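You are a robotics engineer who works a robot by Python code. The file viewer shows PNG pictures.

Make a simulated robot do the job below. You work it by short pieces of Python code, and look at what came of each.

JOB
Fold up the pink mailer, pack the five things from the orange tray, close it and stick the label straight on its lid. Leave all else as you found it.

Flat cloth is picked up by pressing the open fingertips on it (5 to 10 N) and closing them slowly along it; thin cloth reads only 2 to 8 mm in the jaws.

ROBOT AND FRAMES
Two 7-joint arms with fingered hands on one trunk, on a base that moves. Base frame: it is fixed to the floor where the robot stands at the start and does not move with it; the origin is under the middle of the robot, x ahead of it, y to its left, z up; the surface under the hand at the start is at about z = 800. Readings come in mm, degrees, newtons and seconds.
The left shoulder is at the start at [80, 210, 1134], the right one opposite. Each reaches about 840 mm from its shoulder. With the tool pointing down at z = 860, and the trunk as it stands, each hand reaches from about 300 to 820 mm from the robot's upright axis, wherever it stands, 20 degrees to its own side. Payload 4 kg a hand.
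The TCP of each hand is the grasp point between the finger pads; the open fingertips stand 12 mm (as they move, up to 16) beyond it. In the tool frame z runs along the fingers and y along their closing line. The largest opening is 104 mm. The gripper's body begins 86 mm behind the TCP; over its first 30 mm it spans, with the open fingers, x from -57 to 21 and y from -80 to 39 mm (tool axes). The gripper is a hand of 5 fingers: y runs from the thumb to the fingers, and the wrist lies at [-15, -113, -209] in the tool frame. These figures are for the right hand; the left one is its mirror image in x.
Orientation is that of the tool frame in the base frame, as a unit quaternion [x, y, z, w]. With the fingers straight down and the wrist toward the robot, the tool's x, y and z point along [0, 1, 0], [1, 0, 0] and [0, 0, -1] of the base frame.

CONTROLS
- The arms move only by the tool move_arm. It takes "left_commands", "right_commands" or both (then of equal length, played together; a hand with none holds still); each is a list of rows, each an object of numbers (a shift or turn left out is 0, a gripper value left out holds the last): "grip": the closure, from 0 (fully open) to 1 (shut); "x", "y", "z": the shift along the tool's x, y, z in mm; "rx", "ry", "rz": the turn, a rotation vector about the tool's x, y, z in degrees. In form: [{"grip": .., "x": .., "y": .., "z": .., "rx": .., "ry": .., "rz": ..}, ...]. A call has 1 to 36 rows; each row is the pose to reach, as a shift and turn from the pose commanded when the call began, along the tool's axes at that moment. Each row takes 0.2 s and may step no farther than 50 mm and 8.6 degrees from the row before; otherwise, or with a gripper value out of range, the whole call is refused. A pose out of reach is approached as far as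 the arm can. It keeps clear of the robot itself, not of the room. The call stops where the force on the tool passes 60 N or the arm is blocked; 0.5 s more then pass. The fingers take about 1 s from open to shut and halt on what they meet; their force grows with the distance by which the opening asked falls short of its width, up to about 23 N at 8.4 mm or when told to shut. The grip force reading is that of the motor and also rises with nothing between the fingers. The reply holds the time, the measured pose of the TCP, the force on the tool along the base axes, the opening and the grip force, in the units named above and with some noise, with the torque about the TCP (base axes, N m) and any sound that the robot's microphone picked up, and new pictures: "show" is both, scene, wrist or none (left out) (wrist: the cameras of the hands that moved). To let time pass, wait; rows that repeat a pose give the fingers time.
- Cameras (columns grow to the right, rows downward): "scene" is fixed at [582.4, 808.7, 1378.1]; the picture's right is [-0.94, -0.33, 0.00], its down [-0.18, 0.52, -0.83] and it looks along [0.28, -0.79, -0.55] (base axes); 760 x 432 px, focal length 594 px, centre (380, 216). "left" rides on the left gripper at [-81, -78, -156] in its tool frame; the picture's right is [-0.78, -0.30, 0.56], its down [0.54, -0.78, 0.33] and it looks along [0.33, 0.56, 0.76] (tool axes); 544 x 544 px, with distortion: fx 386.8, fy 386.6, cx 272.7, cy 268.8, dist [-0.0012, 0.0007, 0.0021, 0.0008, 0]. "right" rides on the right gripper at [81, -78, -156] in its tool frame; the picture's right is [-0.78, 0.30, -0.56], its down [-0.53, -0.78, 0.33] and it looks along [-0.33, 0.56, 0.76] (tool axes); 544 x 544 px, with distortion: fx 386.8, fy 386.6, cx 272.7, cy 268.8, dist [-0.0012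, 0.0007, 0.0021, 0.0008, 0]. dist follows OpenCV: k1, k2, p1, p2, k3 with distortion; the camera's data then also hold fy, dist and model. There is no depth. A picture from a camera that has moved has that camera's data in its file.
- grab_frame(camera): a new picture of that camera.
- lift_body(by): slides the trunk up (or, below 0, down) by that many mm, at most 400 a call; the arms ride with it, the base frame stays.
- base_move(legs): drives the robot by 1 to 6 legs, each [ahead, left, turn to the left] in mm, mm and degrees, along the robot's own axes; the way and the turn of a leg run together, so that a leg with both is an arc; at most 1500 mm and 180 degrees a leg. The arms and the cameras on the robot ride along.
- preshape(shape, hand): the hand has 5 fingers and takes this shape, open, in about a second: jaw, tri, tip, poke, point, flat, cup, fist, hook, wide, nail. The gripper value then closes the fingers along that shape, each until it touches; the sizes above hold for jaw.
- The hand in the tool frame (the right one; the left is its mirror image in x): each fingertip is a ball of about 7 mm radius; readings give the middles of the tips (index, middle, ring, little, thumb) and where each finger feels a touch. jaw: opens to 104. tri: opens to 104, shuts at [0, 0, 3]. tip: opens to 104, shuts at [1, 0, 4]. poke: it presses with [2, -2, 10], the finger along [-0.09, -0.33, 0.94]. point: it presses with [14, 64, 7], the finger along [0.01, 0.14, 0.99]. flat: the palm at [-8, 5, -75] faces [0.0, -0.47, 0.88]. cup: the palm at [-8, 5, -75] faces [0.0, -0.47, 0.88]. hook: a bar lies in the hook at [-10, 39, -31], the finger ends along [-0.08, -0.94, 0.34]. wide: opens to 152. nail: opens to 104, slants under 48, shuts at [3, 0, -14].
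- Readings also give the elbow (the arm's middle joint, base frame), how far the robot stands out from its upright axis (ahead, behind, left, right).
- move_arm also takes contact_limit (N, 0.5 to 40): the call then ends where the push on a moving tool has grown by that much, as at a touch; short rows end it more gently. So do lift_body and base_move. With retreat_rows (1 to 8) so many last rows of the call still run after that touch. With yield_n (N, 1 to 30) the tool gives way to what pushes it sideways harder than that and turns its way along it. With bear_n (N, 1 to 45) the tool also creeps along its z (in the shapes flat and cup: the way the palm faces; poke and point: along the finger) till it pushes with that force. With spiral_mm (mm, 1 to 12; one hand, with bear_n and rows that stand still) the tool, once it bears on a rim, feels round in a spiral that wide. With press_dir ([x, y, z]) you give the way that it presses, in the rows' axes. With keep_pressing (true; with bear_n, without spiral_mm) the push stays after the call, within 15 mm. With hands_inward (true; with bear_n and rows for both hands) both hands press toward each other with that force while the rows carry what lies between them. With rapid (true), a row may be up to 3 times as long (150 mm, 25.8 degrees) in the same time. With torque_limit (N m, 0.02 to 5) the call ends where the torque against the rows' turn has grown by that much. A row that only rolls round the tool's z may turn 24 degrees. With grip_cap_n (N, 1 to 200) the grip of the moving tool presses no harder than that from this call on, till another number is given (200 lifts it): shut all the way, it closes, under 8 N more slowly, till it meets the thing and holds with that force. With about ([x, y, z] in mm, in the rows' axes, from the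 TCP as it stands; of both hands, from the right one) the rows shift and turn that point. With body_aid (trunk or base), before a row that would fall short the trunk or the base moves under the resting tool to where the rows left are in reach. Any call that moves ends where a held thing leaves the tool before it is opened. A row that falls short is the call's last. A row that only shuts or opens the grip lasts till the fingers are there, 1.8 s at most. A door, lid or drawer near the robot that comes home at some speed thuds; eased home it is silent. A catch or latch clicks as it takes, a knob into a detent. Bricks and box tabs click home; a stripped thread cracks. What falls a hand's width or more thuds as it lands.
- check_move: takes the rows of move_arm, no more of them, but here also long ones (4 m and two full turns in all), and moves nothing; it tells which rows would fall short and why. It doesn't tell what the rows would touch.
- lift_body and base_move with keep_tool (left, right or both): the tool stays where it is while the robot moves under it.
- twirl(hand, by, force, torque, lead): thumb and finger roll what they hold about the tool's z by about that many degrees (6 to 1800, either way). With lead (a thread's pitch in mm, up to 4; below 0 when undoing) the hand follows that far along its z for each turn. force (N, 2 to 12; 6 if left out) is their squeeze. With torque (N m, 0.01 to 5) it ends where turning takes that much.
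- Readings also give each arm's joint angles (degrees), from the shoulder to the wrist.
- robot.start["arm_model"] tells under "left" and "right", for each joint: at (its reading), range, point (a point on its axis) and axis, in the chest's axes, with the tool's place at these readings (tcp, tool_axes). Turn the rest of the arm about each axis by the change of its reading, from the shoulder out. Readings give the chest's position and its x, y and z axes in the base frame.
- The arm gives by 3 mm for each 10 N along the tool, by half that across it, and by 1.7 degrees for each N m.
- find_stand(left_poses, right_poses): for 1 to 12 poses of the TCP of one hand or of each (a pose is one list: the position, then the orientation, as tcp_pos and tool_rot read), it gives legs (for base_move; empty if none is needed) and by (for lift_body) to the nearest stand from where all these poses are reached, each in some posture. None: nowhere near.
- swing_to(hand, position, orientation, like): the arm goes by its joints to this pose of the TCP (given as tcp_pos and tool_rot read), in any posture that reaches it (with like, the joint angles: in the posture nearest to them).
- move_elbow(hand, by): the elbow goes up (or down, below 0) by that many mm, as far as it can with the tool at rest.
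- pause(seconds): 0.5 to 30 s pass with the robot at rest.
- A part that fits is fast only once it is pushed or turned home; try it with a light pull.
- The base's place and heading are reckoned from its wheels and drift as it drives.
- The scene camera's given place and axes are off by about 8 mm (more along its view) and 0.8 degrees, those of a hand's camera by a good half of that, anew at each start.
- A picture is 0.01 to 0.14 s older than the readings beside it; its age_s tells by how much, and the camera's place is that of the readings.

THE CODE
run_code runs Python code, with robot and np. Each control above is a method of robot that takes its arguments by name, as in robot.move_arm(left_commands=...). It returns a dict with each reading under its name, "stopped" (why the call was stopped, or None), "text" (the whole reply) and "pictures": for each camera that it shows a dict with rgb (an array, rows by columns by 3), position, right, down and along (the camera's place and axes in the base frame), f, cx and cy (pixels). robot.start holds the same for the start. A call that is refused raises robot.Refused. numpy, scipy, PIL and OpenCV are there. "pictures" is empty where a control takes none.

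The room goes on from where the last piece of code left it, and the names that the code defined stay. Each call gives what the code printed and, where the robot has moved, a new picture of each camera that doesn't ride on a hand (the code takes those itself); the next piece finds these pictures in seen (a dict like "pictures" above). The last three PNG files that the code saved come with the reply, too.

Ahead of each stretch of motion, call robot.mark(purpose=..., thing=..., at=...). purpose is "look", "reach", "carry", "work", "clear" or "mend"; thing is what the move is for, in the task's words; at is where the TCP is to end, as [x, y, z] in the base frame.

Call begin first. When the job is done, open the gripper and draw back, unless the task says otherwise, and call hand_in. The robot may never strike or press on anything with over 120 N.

Request:
begin()

```text
The code runs in /workdir/runs/start0.
time: 0.0
left_tcp_pos: [533.3, 164.3, 979.5]
left_tool_rot: [0.708, 0.707, -0.001, 0.0]
left_force: [0.7, 0.2, 0.1]
left_ft_torque: [-0.01, 0.01, 0.03]
left_finger_gap: 103.8
left_grasp_force: 0.0
left_shape: jaw
left_fingertips: [[-6.2, 57.9, 3.1], [11.2, 59.3, 3.8], [27.6, 60.1, -0.5], [42.7, 57.4, -20.0], [0.1, -59.3, 1.2]]
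left_joint angles: [-4.1, 48.0, -1.2, 102.8, -2.4, -113.8, 3.5]
left_elbow: [286.9, 192.6, 920.7]
right_tcp_pos: [480.5, -331.5, 951.9]
right_tool_rot: [0.707, 0.707, 0.0, -0.001]
right_force: [-0.1, 0.6, -0.6]
right_ft_torque: [0.02, -0.01, 0.0]
right_finger_gap: 103.5
right_grasp_force: 0.0
right_shape: jaw
right_fingertips: [[6.5, 58.0, 3.8], [-11.3, 59.1, 4.2], [-28.0, 59.3, 0.4], [-43.3, 57.1, -19.0], [0.4, -58.7, 2.2]]
right_joint angles: [18.8, 40.8, 8.2, 109.1, 11.5, -115.4, -18.5]
right_elbow: [253.3, -266.7, 893.5]
trunk travel left (down, up): [-509.0, 331.0]
robot x, y, heading: [1.4, 1.1, -0.0]
stands out: [610.0, 270.0, 279.0, 393.0]
chest position: [3.1, -1.0, 1133.3]
chest axes: [[1.0, 0.0, -0.0027], [0.0, 1.0, 0.0004], [0.0027, -0.0004, 1.0]]
at 0 s; pictures: scene
```

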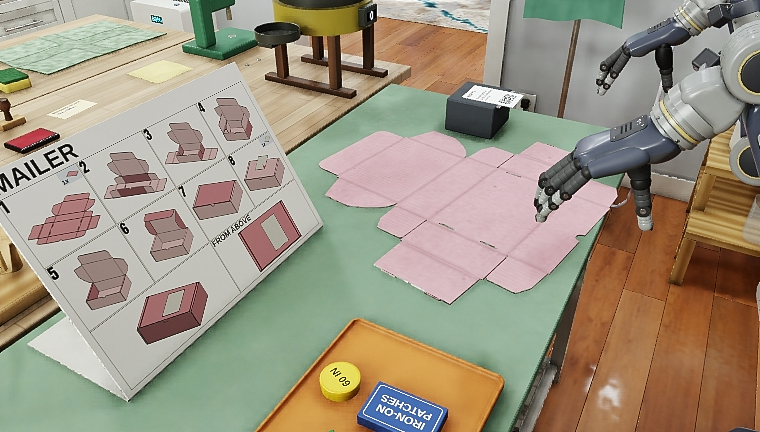

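```python
import os, json
from PIL import Image
print(os.getcwd())
print(robot.start.keys())
for k,v in robot.start.items():
    if k not in ('pictures','text'): print(k, v)
pics={}
for c in ['scene','left','right']:
    r=robot.grab_frame(camera=c)
    print(r.keys())
    p=r['pictures'][c]; pics[c]=p
    print({k:v for k,v in p.items() if k!='rgb'})
    im=Image.fromarray(p['rgb']); 
    im.resize((im.width*2,im.height*2),Image.LANCZOS).save(f'{c}0.png')
```

```text
/workdir/runs/start0
dict_keys(['stopped', 'text', 'time', 'left_tcp_pos', 'left_tool_rot', 'left_force', 'left_ft_torque', 'left_finger_gap', 'left_grasp_force', 'left_shape', 'left_fingertips', 'left_joint angles', 'left_elbow', 'right_tcp_pos', 'right_tool_rot', 'right_force', 'right_ft_torque', 'right_finger_gap', 'right_grasp_force', 'right_shape', 'right_fingertips', 'right_joint angles', 'right_elbow', 'trunk travel left (down, up)', 'robot x, y, heading', 'stands out', 'chest position', 'chest axes', 'pictures', 'arm_model'])
stopped None
time 0.0
left_tcp_pos [533.3, 164.3, 979.5]
left_tool_rot [0.708, 0.707, -0.001, 0.0]
left_force [0.7, 0.2, 0.1]
left_ft_torque [-0.01, 0.01, 0.03]
left_finger_gap 103.8
left_grasp_force 0.0
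left_shape jaw
left_fingertips [[-6.2, 57.9, 3.1], [11.2, 59.3, 3.8], [27.6, 60.1, -0.5], [42.7, 57.4, -20.0], [0.1, -59.3, 1.2]]
left_joint angles [-4.1, 48.0, -1.2, 102.8, -2.4, -113.8, 3.5]
left_elbow [286.9, 192.6, 920.7]
right_tcp_pos [480.5, -331.5, 951.9]
right_tool_rot [0.707, 0.707, 0.0, -0.001]
right_force [-0.1, 0.6, -0.6]
right_ft_torque [0.02, -0.01, 0.0]
right_finger_gap 103.5
right_grasp_force 0.0
right_shape jaw
right_fingertips [[6.5, 58.0, 3.8], [-11.3, 59.1, 4.2], [-28.0, 59.3, 0.4], [-43.3, 57.1, -19.0], [0.4, -58.7, 2.2]]
right_joint angles [18.8, 40.8, 8.2, 109.1, 11.5, -115.4, -18.5]
right_elbow [253.3, -266.7, 893.5]
trunk travel left (down, up) [-509.0, 331.0]
robot x, y, heading [1.4, 1.1, -0.0]
stands out [610.0, 270.0, 279.0, 393.0]
chest position [3.1, -1.0, 1133.3]
chest axes [[1.0, 0.0, -0.0027], [0.0, 1.0, 0.0004], [0.0027, -0.0004, 1.0]]
arm_model {'left': {'at': [-4.11, 48.0, -1.25, 102.78, -2.44, -113.79, 3.51], 'range': [[-107.0, 107.0], [-66.0, 124.0], [-147.0, 147.0], [2.0, 147.0], [-164.0, 164.0], [-115.0, 115.0], [-172.0, 172.0]], 'point': [[76.7, 210.5, 70.2], [76.9, 210.5, 0.2], [143.8, 205.7, -59.8], [286.5, 195.8, -214.8], [315.5, 191.8, -121.2], [414.0, 180.4, 57.1], [456.3, 180.4, 1.4]], 'axis': [[-0.0027, 0.0004, 1.0], [-0.0717, -0.9974, 0.0003], [-0.743, 0.0536, 0.6671], [-0.0862, -0.9962, -0.0159], [-0.4829, 0.0557, -0.8739], [-0.049, -0.9981, -0.0366], [-0.6053, 0.0005, 0.796]], 'slides': [False, False, False, False, False, False, False], 'tcp': [528.3, 165.3, -151.6], 'tool_axes': [[0.0003, 1.0, -0.0004], [1.0, -0.0003, 0.0044], [0.0044, -0.0004, -1.0]]}, 'right': {'at': [18.78, 40.8, 8.18, 109.06, 11.46, -115.36, -18.48], 'range': [[-107.0, 107.0], [-66.0, 124.0], [-147.0, 147.0], [2.0, 147.0], [-164.0, 164.0], [-115.0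, 115.0], [-172.0, 172.0]], 'point': [[76.7, -209.5, 70.4], [76.9, -209.5, 0.4], [132.8, -228.4, -67.6], [249.9, -265.2, -239.1], [274.4, -286.2, -146.6], [360.7, -344.6, 28.8], [403.0, -344.6, -26.9]], 'axis': [[0.0027, -0.0004, -1.0], [-0.3219, -0.9468, -0.0005], [0.6207, -0.2107, -0.7552], [-0.4203, -0.9025, -0.0937], [0.4229, -0.2862, 0.8598], [-0.2525, -0.9485, -0.1915], [0.6053, -0.0004, -0.796]], 'slides': [False, False, False, False, False, False, False], 'tcp': [475.0, -329.7, -179.9], 'tool_axes': [[0.0001, 1.0, -0.0004], [1.0, -0.0001, 0.0043], [0.0043, -0.0004, -1.0]]}}
dict_keys(['stopped', 'text', 'taken', 'pictures'])
{'position': array([ 582.4,  808.7, 1378.1]), 'right': array([-0.943 , -0.3329,  0.    ]), 'down': array([-0.1843,  0.5221, -0.8327]), 'along': array([ 0.2772, -0.7852, -0.5537]), 'f': 593.5, 'cx': 380.0, 'cy': 216.0, 'age_s': 0.072}
dict_keys(['stopped', 'text', 'taken', 'pictures'])
{'position': array([ 456.5,   83.1, 1135.7]), 'right': array([-0.2955, -0.7761, -0.5572]), 'down': array([-0.7769,  0.5347, -0.3327]), 'along': array([ 0.5561,  0.3345, -0.7608]), 'f': 386.8, 'cx': 272.7, 'cy': 268.8, 'fy': 386.6, 'dist': array([-0.0012,  0.0007,  0.0021,  0.0008,  0.    ]), 'model': 'radial', 'age_s': 0.091}
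dict_keys(['stopped', 'text', 'taken', 'pictures'])
{'position': array([ 402.8, -248.9, 1107.7]), 'right': array([ 0.298 , -0.7759,  0.5561]), 'down': array([-0.7765, -0.5359, -0.3315]), 'along': array([ 0.5553, -0.333 , -0.7621]), 'f': 386.8, 'cx': 272.7, 'cy': 268.8, 'fy': 386.6, 'dist': array([-0.0012,  0.0007,  0.0021,  0.0008,  0.    ]), 'model': 'radial', 'age_s': 0.087}
at 0 s; pictures: scene0.png, left0.png, right0.png
```

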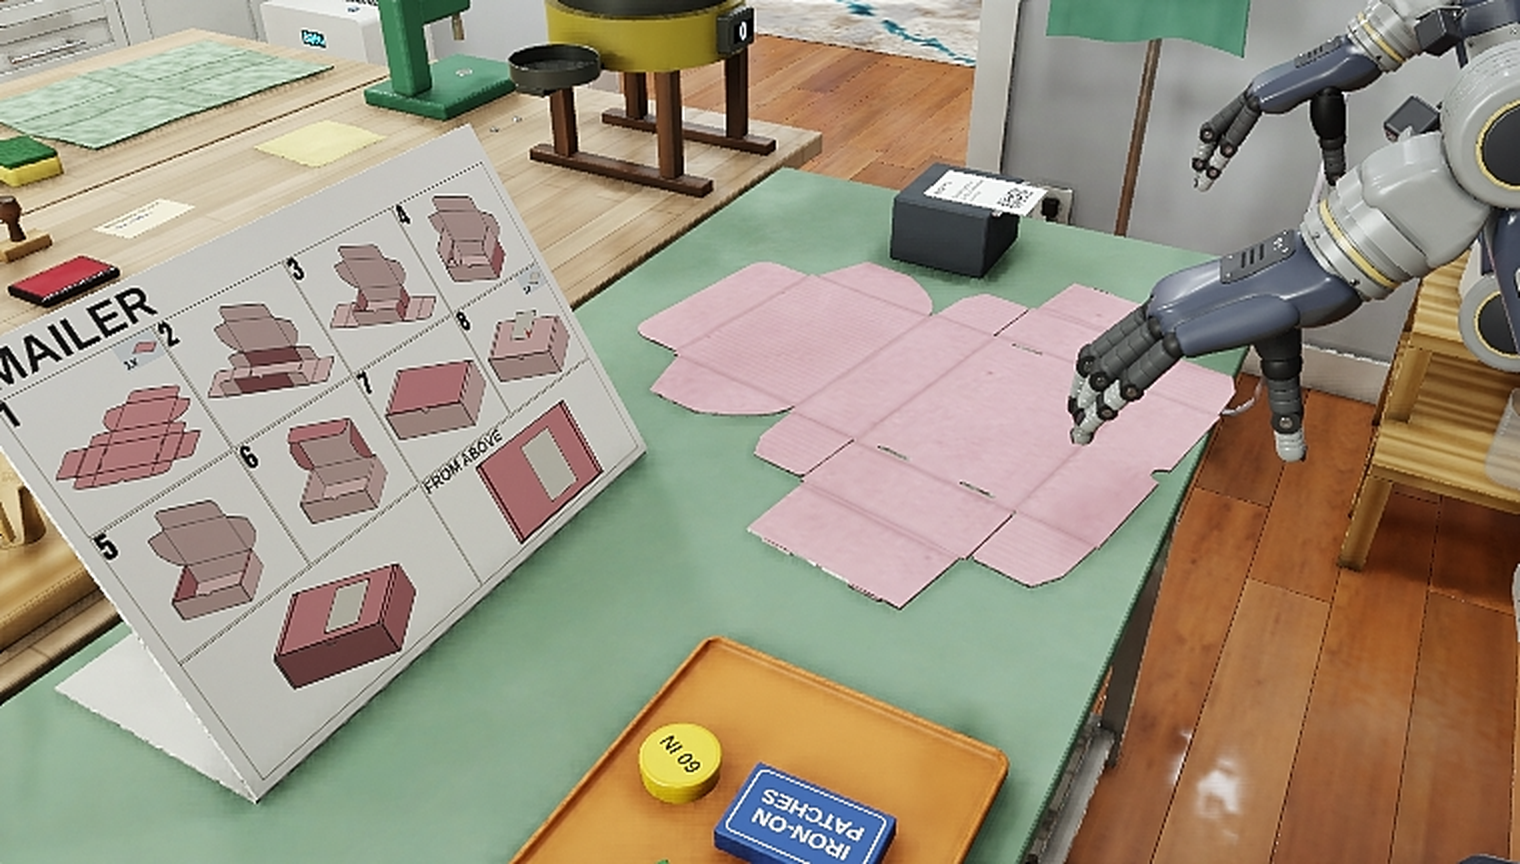

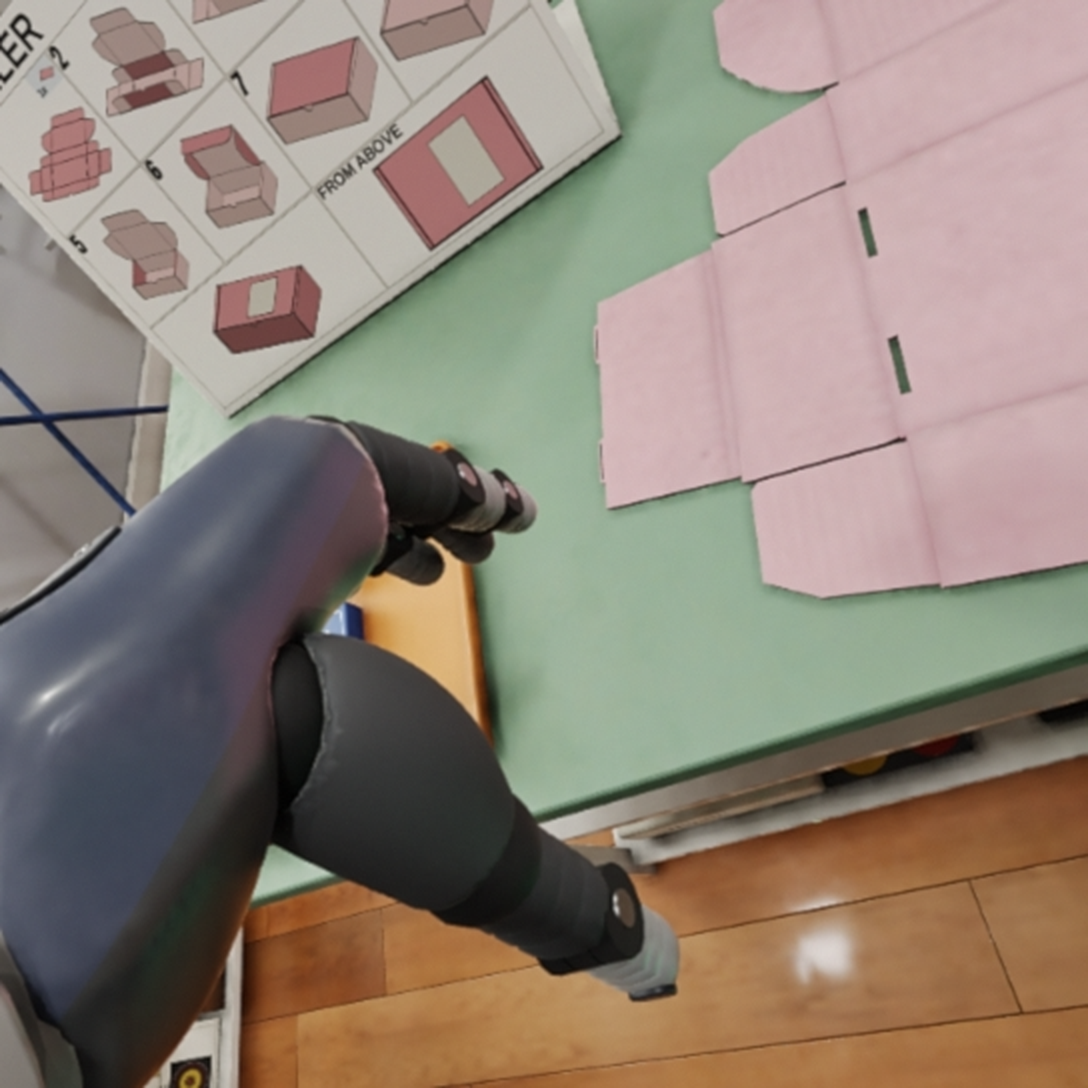

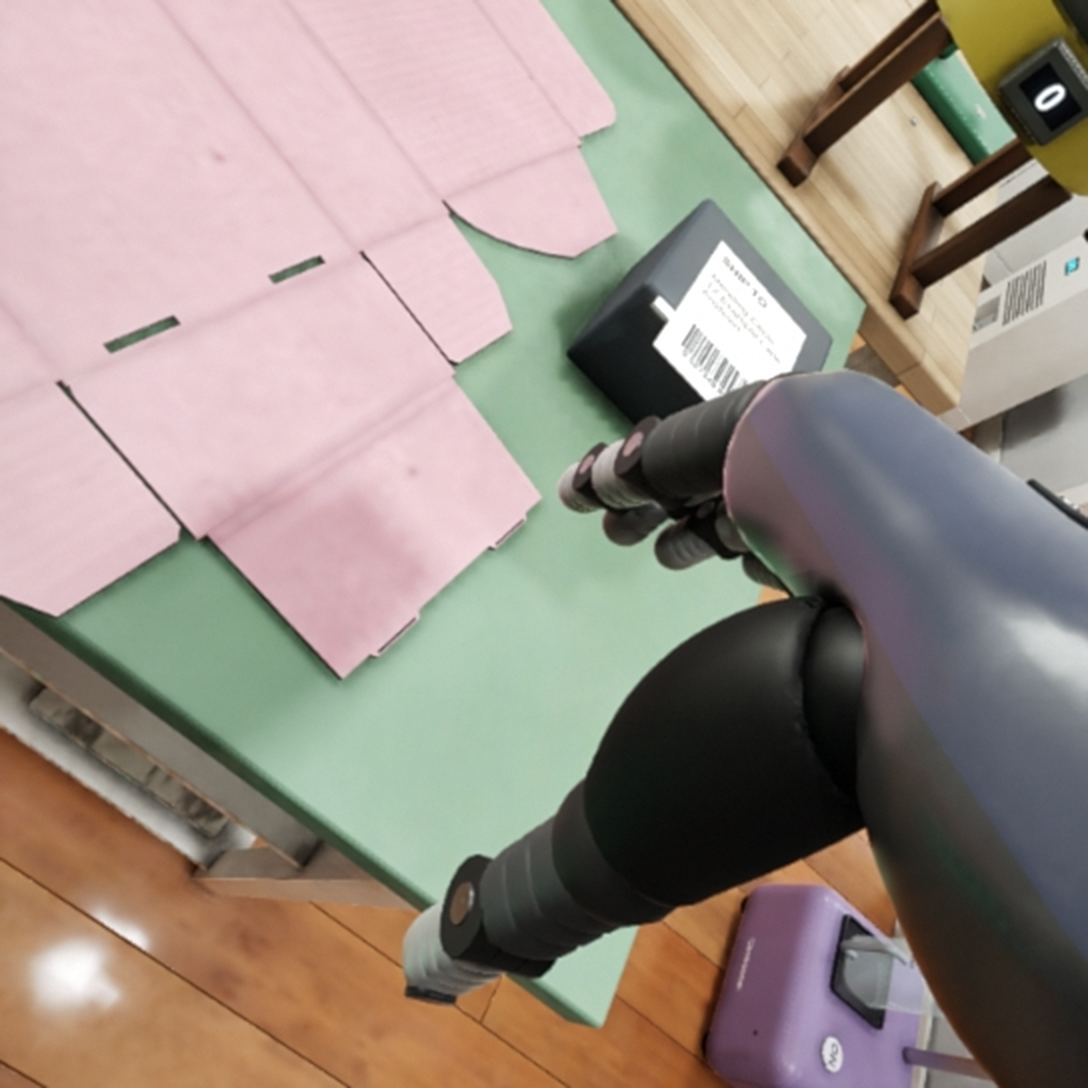

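```python
import cv2
from scipy.spatial.transform import Rotation as R
from PIL import ImageDraw
def proj(p,P):
    P=np.asarray(P,float); d=P-p['position']
    x=d@p['right']; y=d@p['down']; z=d@p['along']
    xn=x/z; yn=y/z
    if 'dist' in p:
        k1,k2,p1,p2,k3=p['dist']; r2=xn*xn+yn*yn
        rad=1+k1*r2+k2*r2*r2+k3*r2**3
        xn,yn=xn*rad+2*p1*xn*yn+p2*(r2+2*xn*xn), yn*rad+p1*(r2+2*yn*yn)+2*p2*xn*yn
    return np.stack([p['cx']+p['f']*xn, p['cy']+p.get('fy',p['f'])*yn],-1)
def ray(p,u,v):
    xn=(u-p['cx'])/p['f']; yn=(v-p['cy'])/p.get('fy',p['f'])
    if 'dist' in p:
        K=np.array([[p['f'],0,p['cx']],[0,p.get('fy',p['f']),p['cy']],[0,0,1]])
        xn,yn=cv2.undistortPoints(np.array([[[u,v]]],float),K,np.array(p['dist'],float))[0,0]
    d=xn*p['right']+yn*p['down']+p['along']; return d/np.linalg.norm(d)
def onz(p,u,v,z=800):
    d=ray(p,u,v); t=(z-p['position'][2])/d[2]; return p['position']+t*d
def tri(obs):
    A=np.zeros((3,3)); b=np.zeros(3)
    for p,u,v in obs:
        d=ray(p,u,v); M=np.eye(3)-np.outer(d,d); A+=M; b+=M@p['position']
    X=np.linalg.solve(A,b)
    return X,[float(np.linalg.norm(np.cross(ray(p,u,v),X-p['position']))) for p,u,v in obs]
def ortho(p,x0,x1,y0,y1,z=800,s=2,grid=50):
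    # picture: up = +x, left = +y
    xs=np.arange(x1,x0,-1/s); ys=np.arange(y1,y0,-1/s)
    X,Y=np.meshgrid(xs,ys,indexing='ij')
    P=np.stack([X,Y,np.full_like(X,z)],-1)
    uv=proj(p,P).astype(np.float32)
    im=cv2.remap(p['rgb'],uv[...,0],uv[...,1],cv2.INTER_CUBIC)
    im=Image.fromarray(im); d=ImageDraw.Draw(im)
    if grid:
        for x in range(int(np.ceil(x0/grid)*grid),int(x1),grid):
            d.line([(0,(x1-x)*s),(12,(x1-x)*s)],fill=(255,0,0)); d.text((14,(x1-x)*s-5),str(x),fill=(255,0,0))
            for y in range(int(np.ceil(y0/grid)*grid),int(y1),grid):
                cx,cy=(y1-y)*s,(x1-x)*s
                d.line([(cx-3,cy),(cx+3,cy)],fill=(0,0,255)); d.line([(cx,cy-3),(cx,cy+3)],fill=(0,0,255))
        for y in range(int(np.ceil(y0/grid)*grid),int(y1),grid):
            d.line([((y1-y)*s,0),((y1-y)*s,12)],fill=(255,0,0)); d.text(((y1-y)*s-8,14),str(y),fill=(255,0,0))
    return im
def crop(p,u0,v0,u1,v1,s=4):
    rgb=p['rgb'] if isinstance(p,dict) else p
    im=Image.fromarray(rgb[v0:v1,u0:u1]); return im.resize((im.width*s,im.height*s),Image.BICUBIC)
def avg(c,n=6):
    ps=[robot.grab_frame(camera=c)['pictures'][c] for i in range(n)]
    p=dict(ps[-1]); p['rgb']=np.mean([q['rgb'] for q in ps],0).round().astype(np.uint8); return p
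S0=avg('scene');L0=avg('left');R0=avg('right')
ortho(S0,400,1000,-500,550,s=1.5).save('a.png')
ortho(L0,400,1000,-350,300,s=1.8).save('b.png')
ortho(R0,400,1000,-550,100,s=1.8).save('c.png')
```

```text
at 0 s; pictures: a.png, b.png, c.png
```

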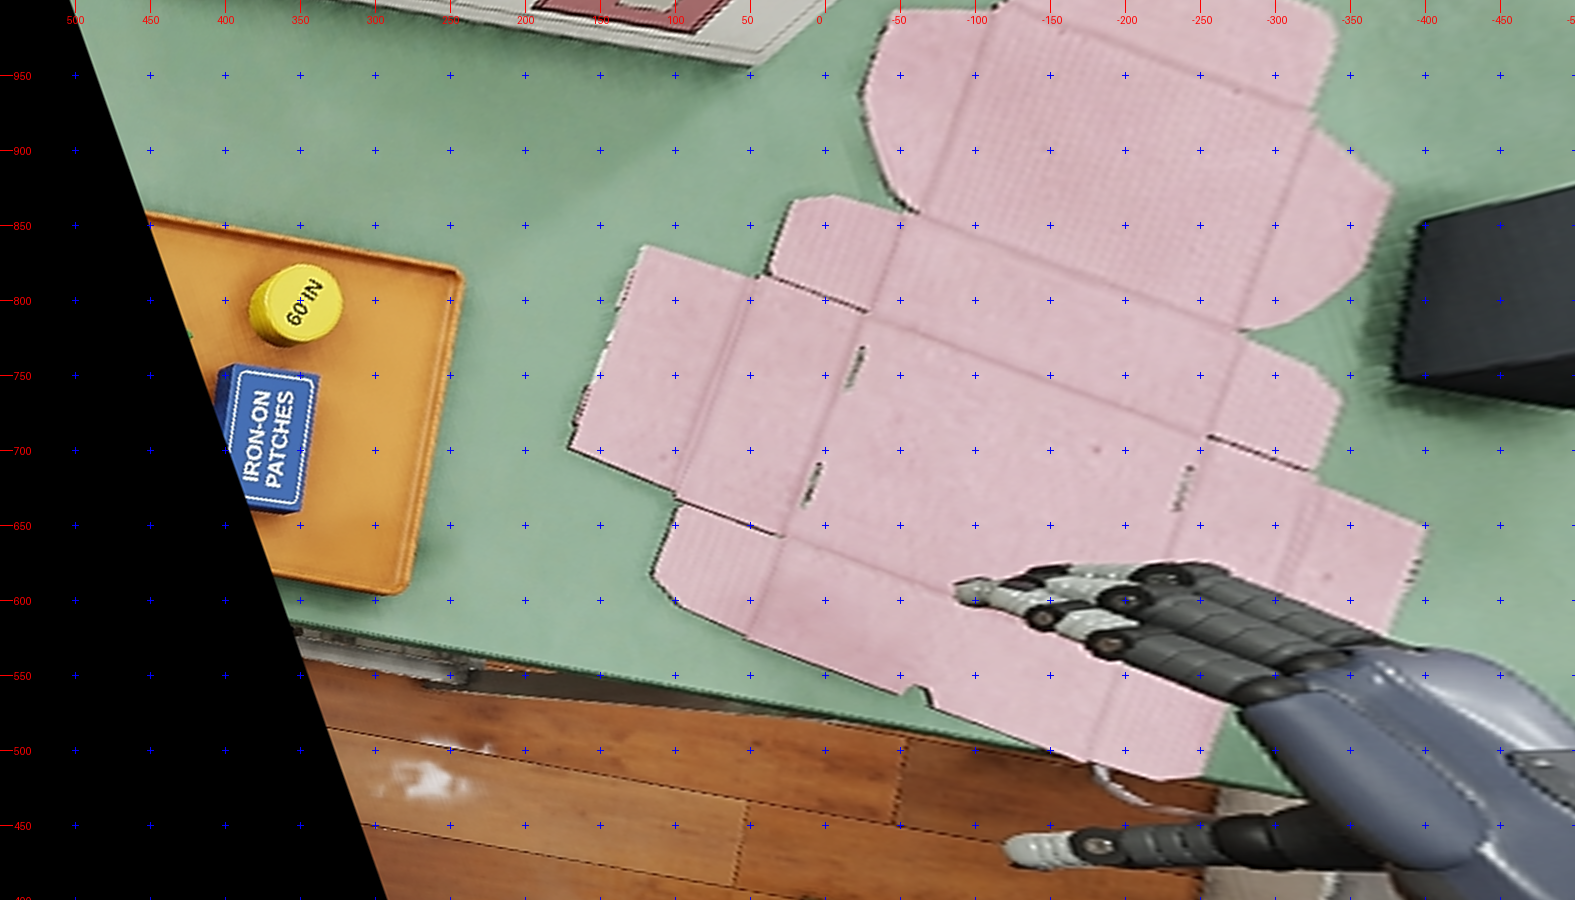

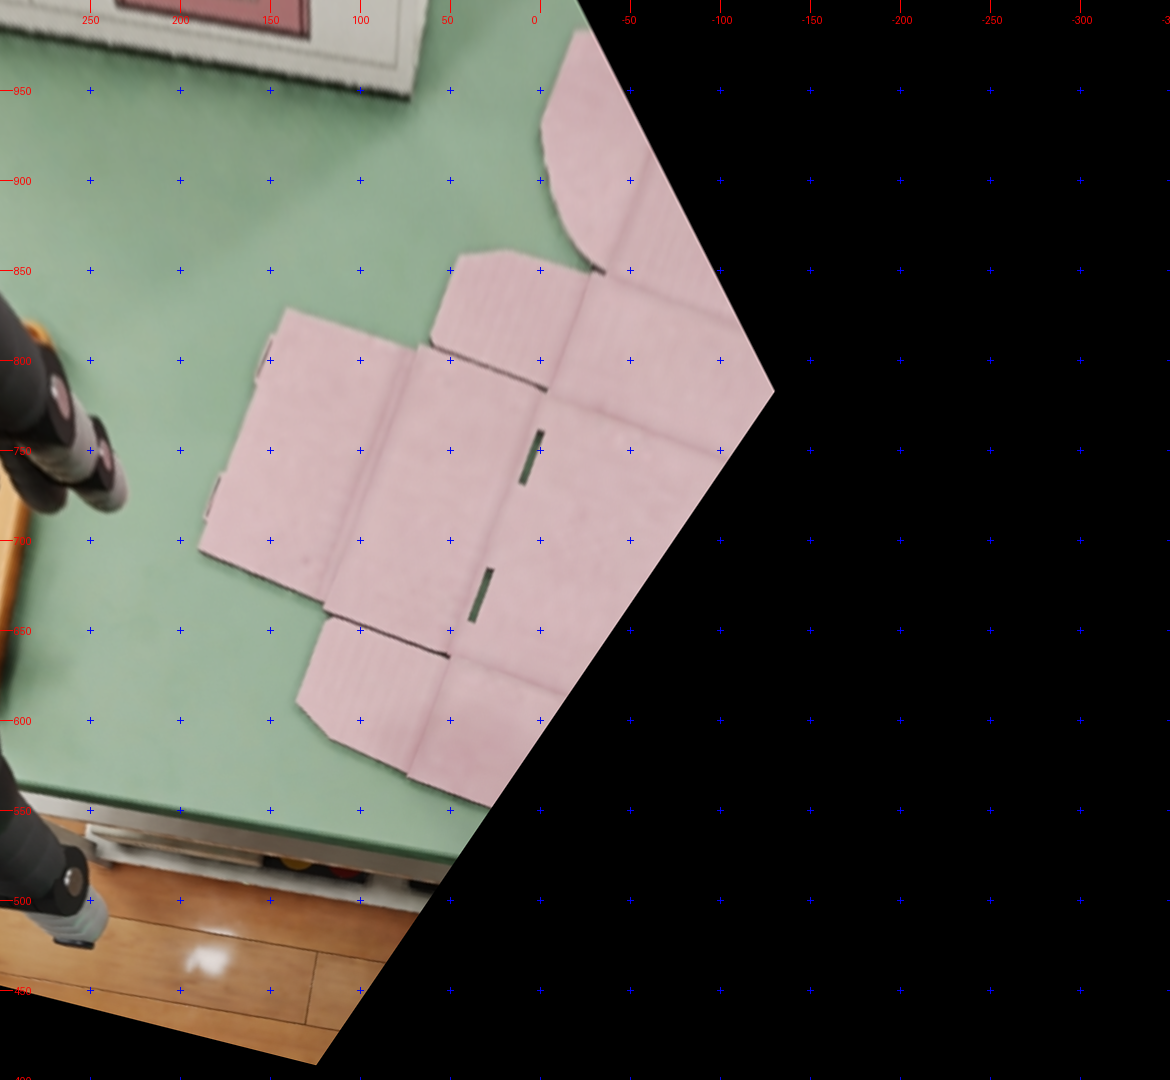

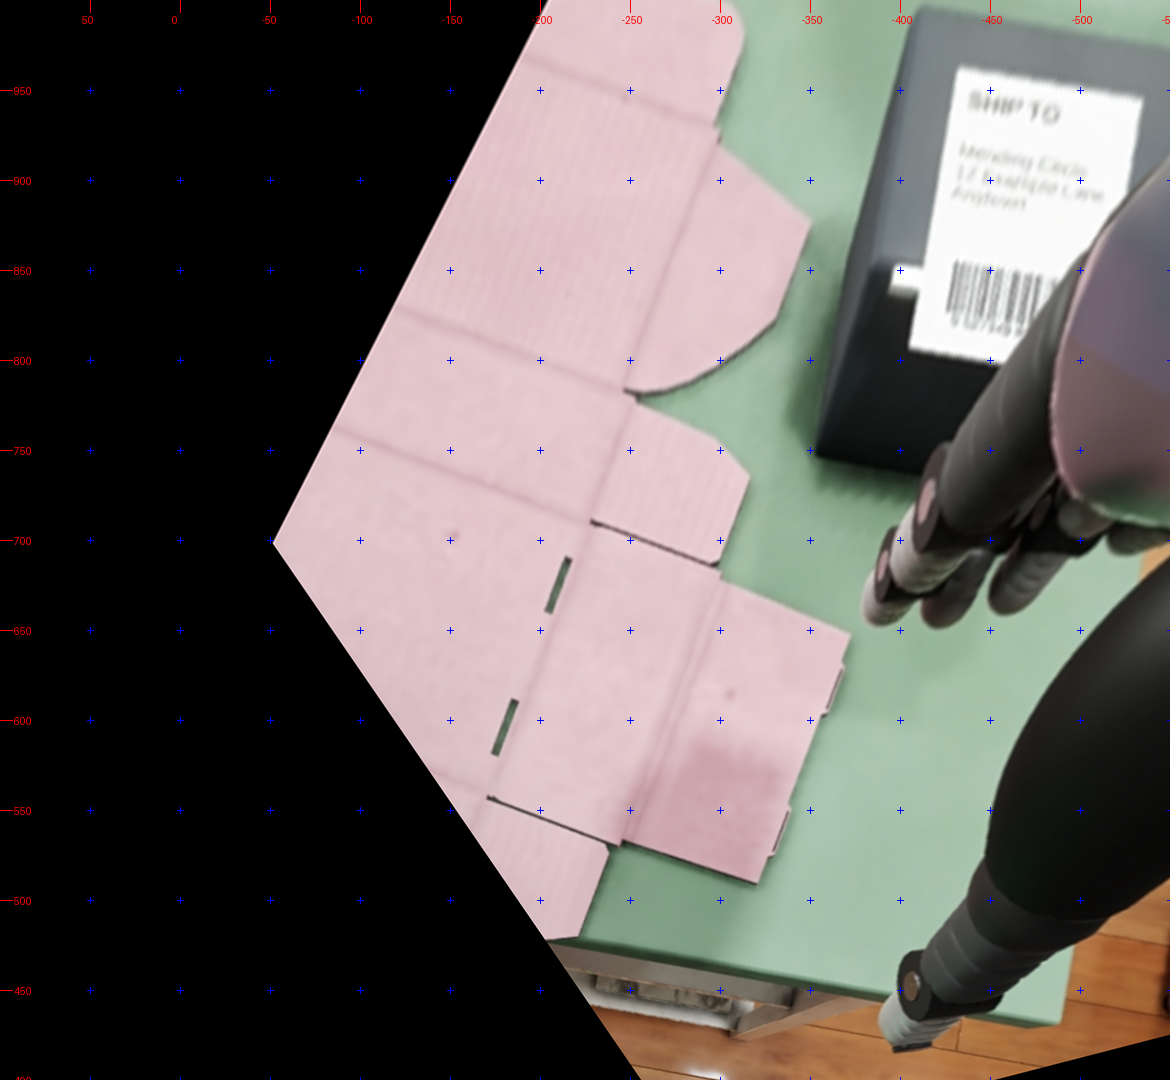

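```python
S0=avg('scene',16);L0=avg('left',12);R0=avg('right',12)
# card corners in scene picture
src=np.float32([[-45,187],[236,62],[324,226],[129,400]])
dst=np.float32([[0,0],[1600,0],[1600,1100],[0,1100]])
H=cv2.getPerspectiveTransform(src,dst)
Image.fromarray(cv2.warpPerspective(S0['rgb'],H,(1600,1100),flags=cv2.INTER_CUBIC)).save('a.png')
crop(S0,90,80,310,260,7).save('b.png')
crop(L0,0,0,300,210,5).save('c.png')
```

```text
at 0 s; pictures: a.png, b.png, c.png
```

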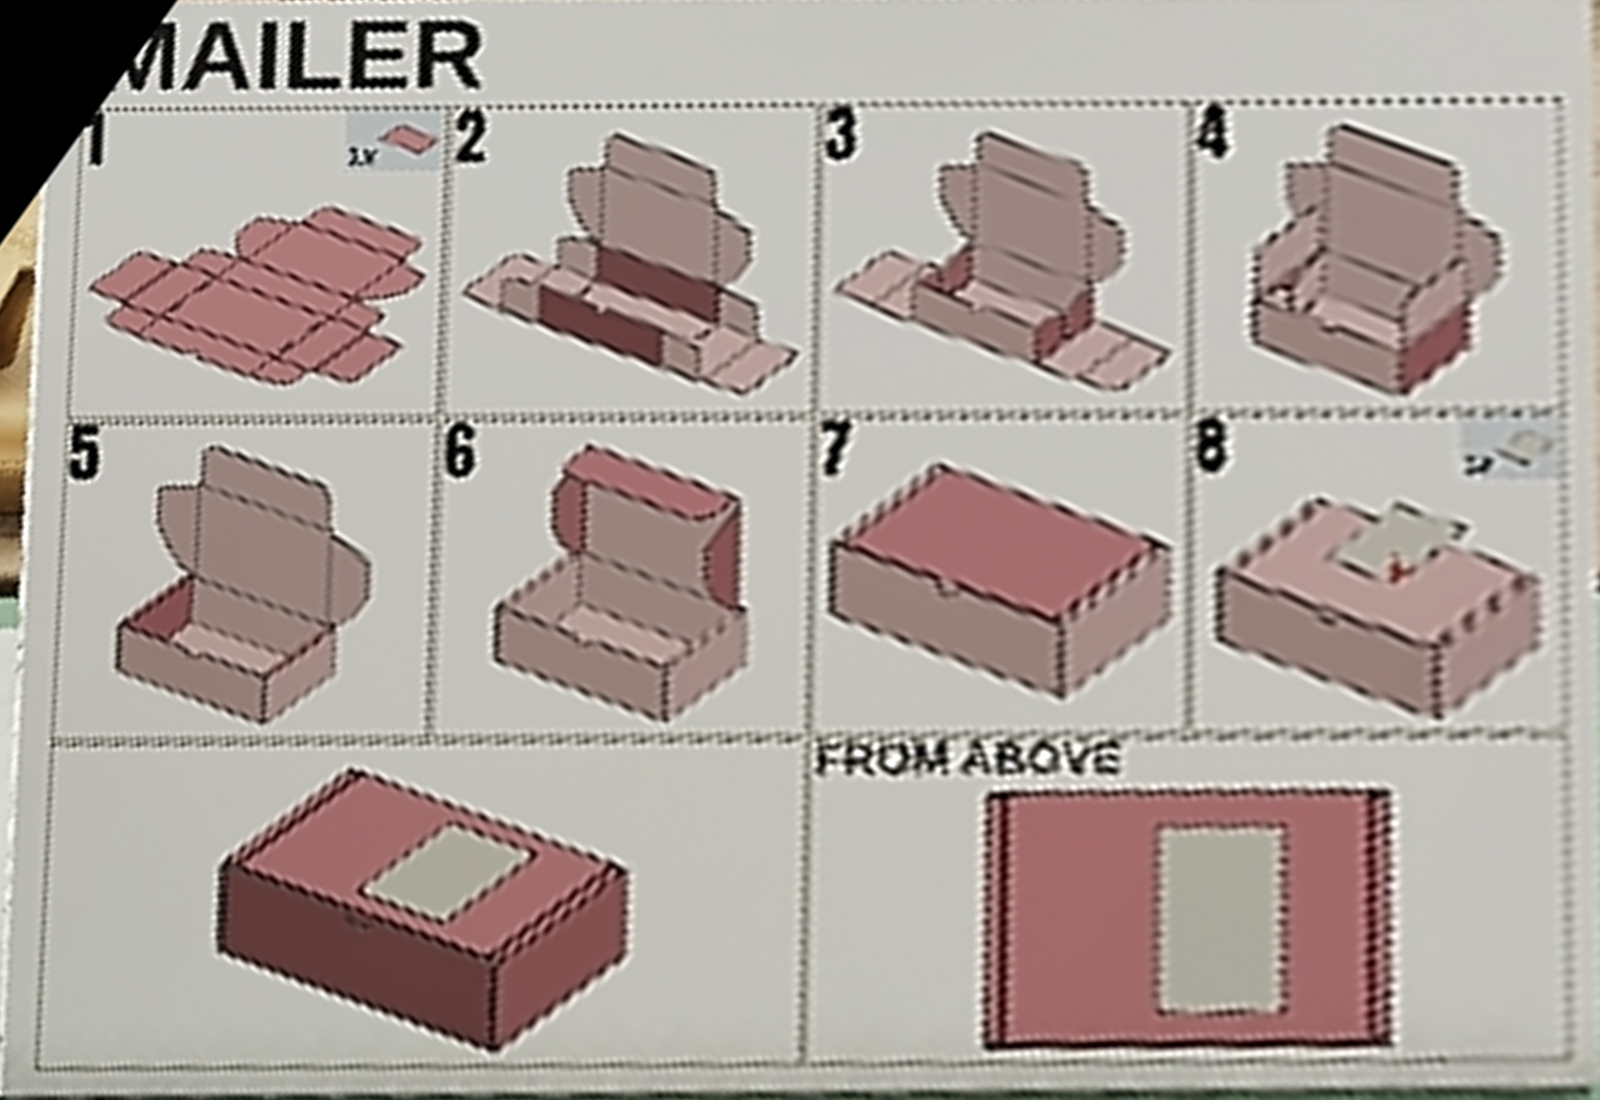

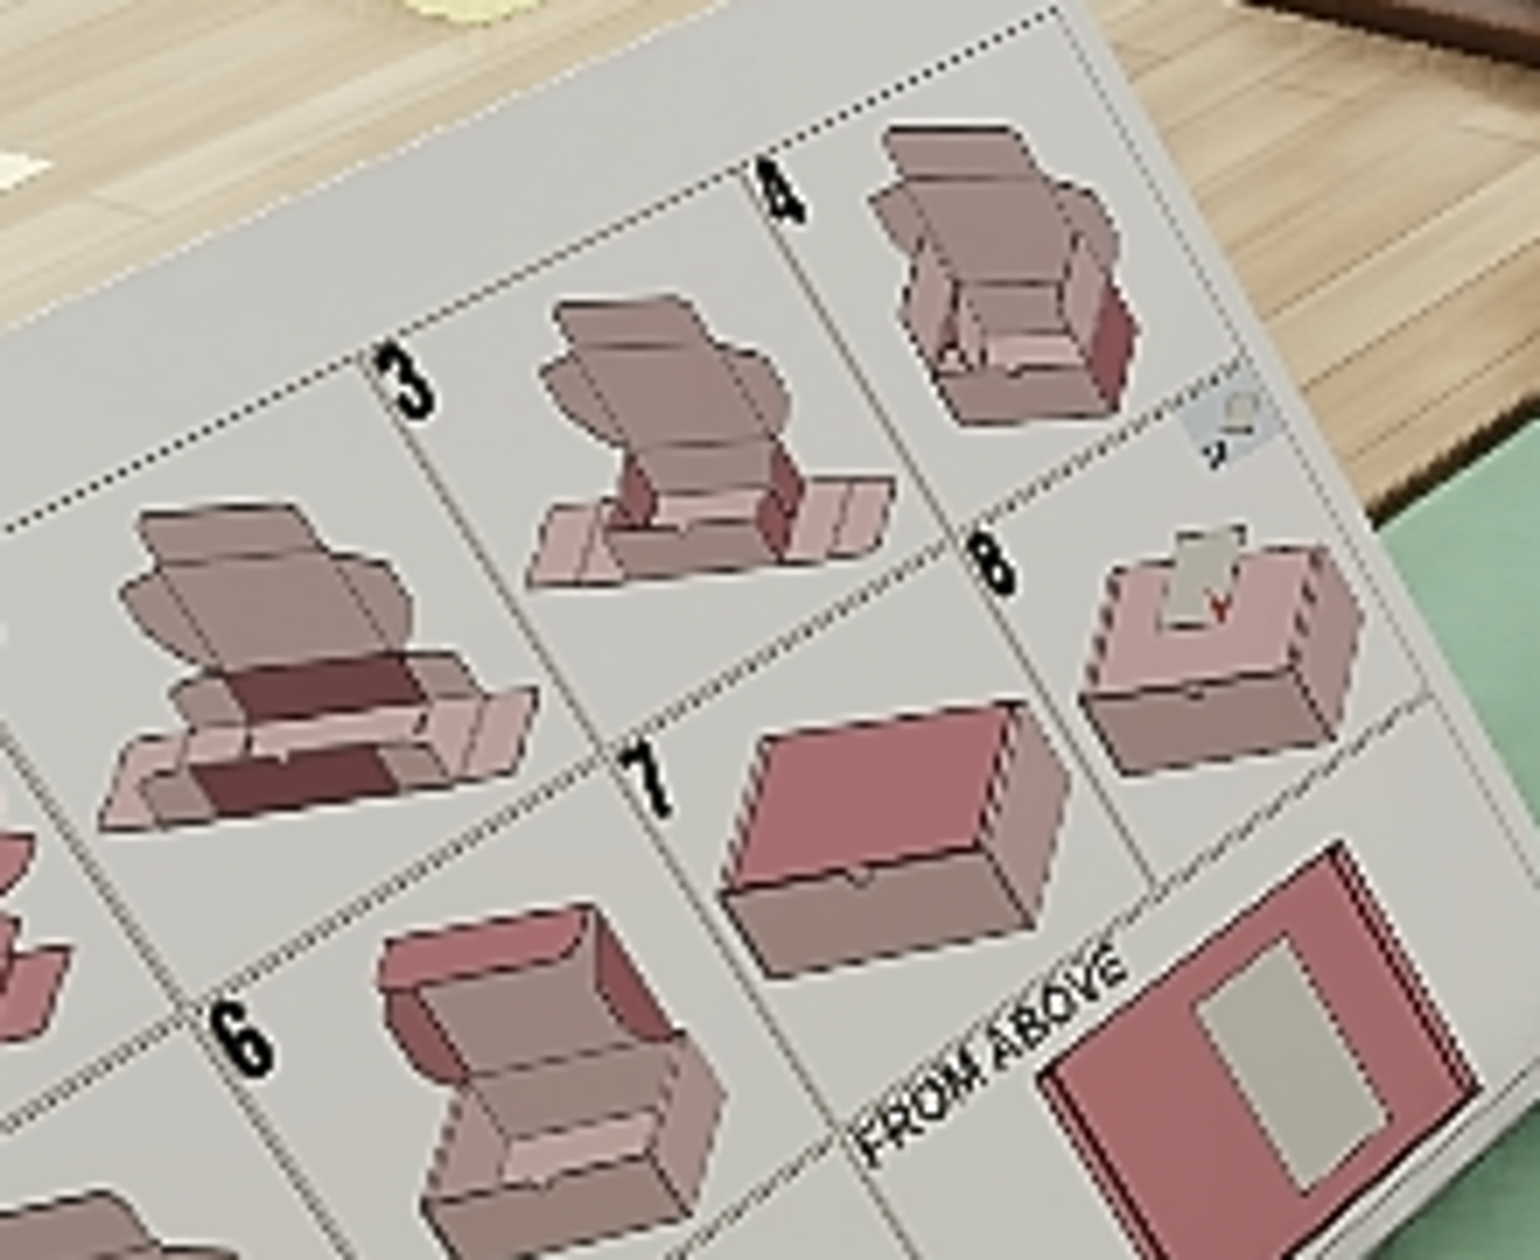

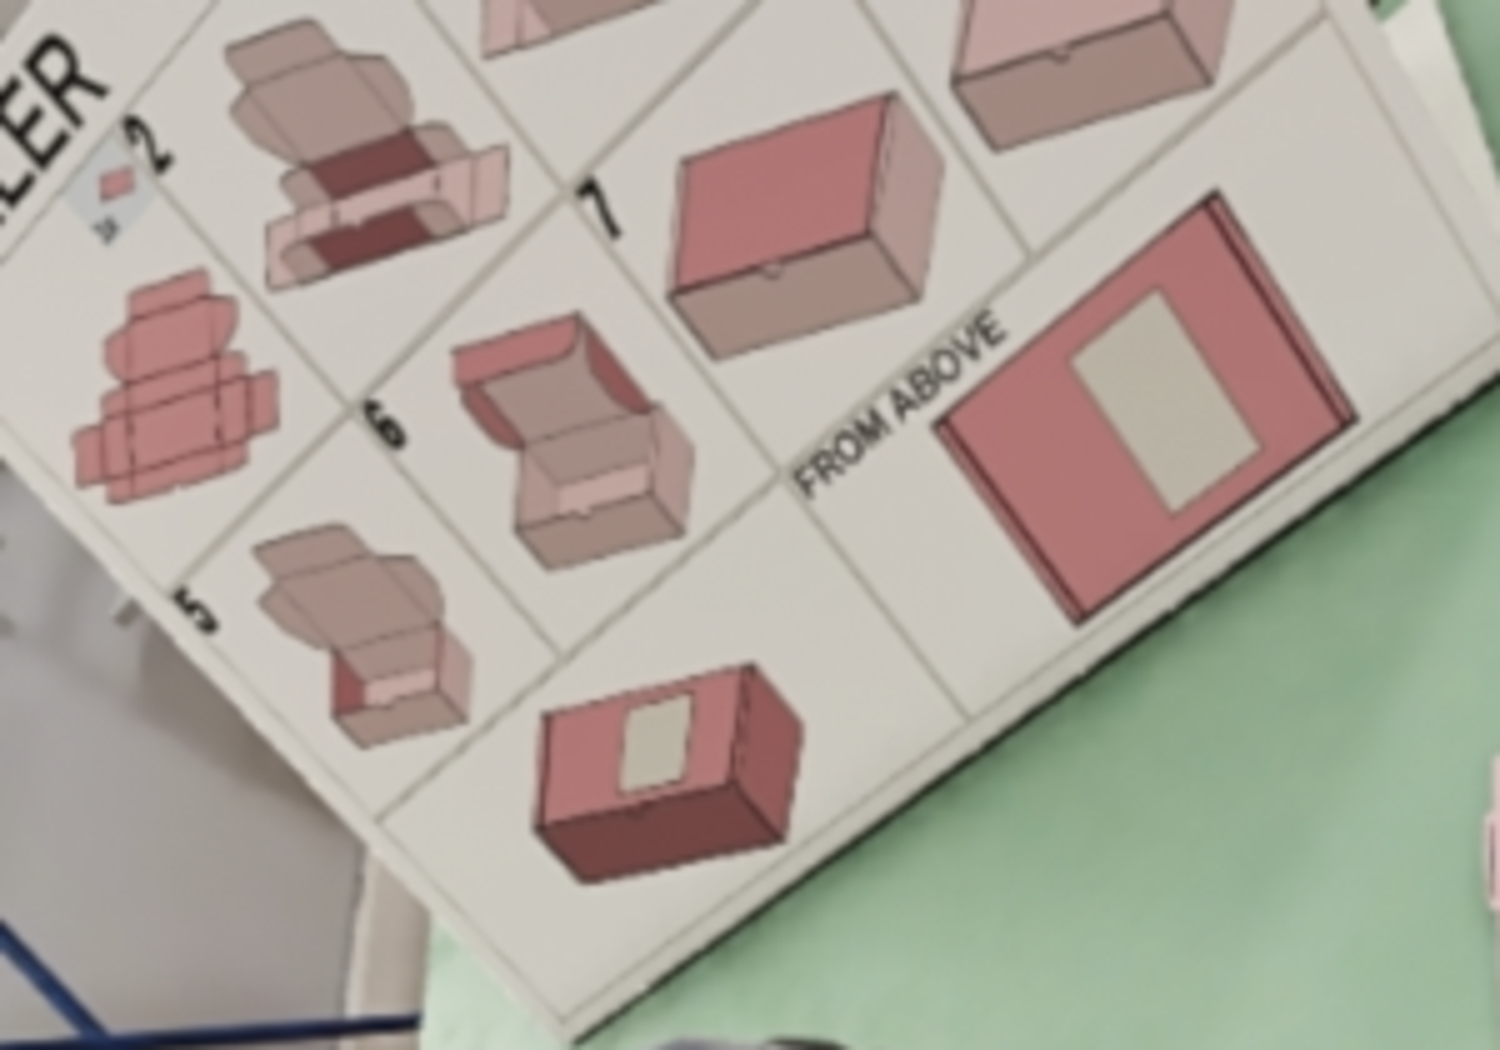

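```python
crop(S0,300,110,640,320,5).save('a.png')
crop(L0,280,0,544,320,4).save('b.png')
crop(R0,0,0,330,360,4).save('c.png')
```

```text
at 0 s; pictures: a.png, b.png, c.png
```

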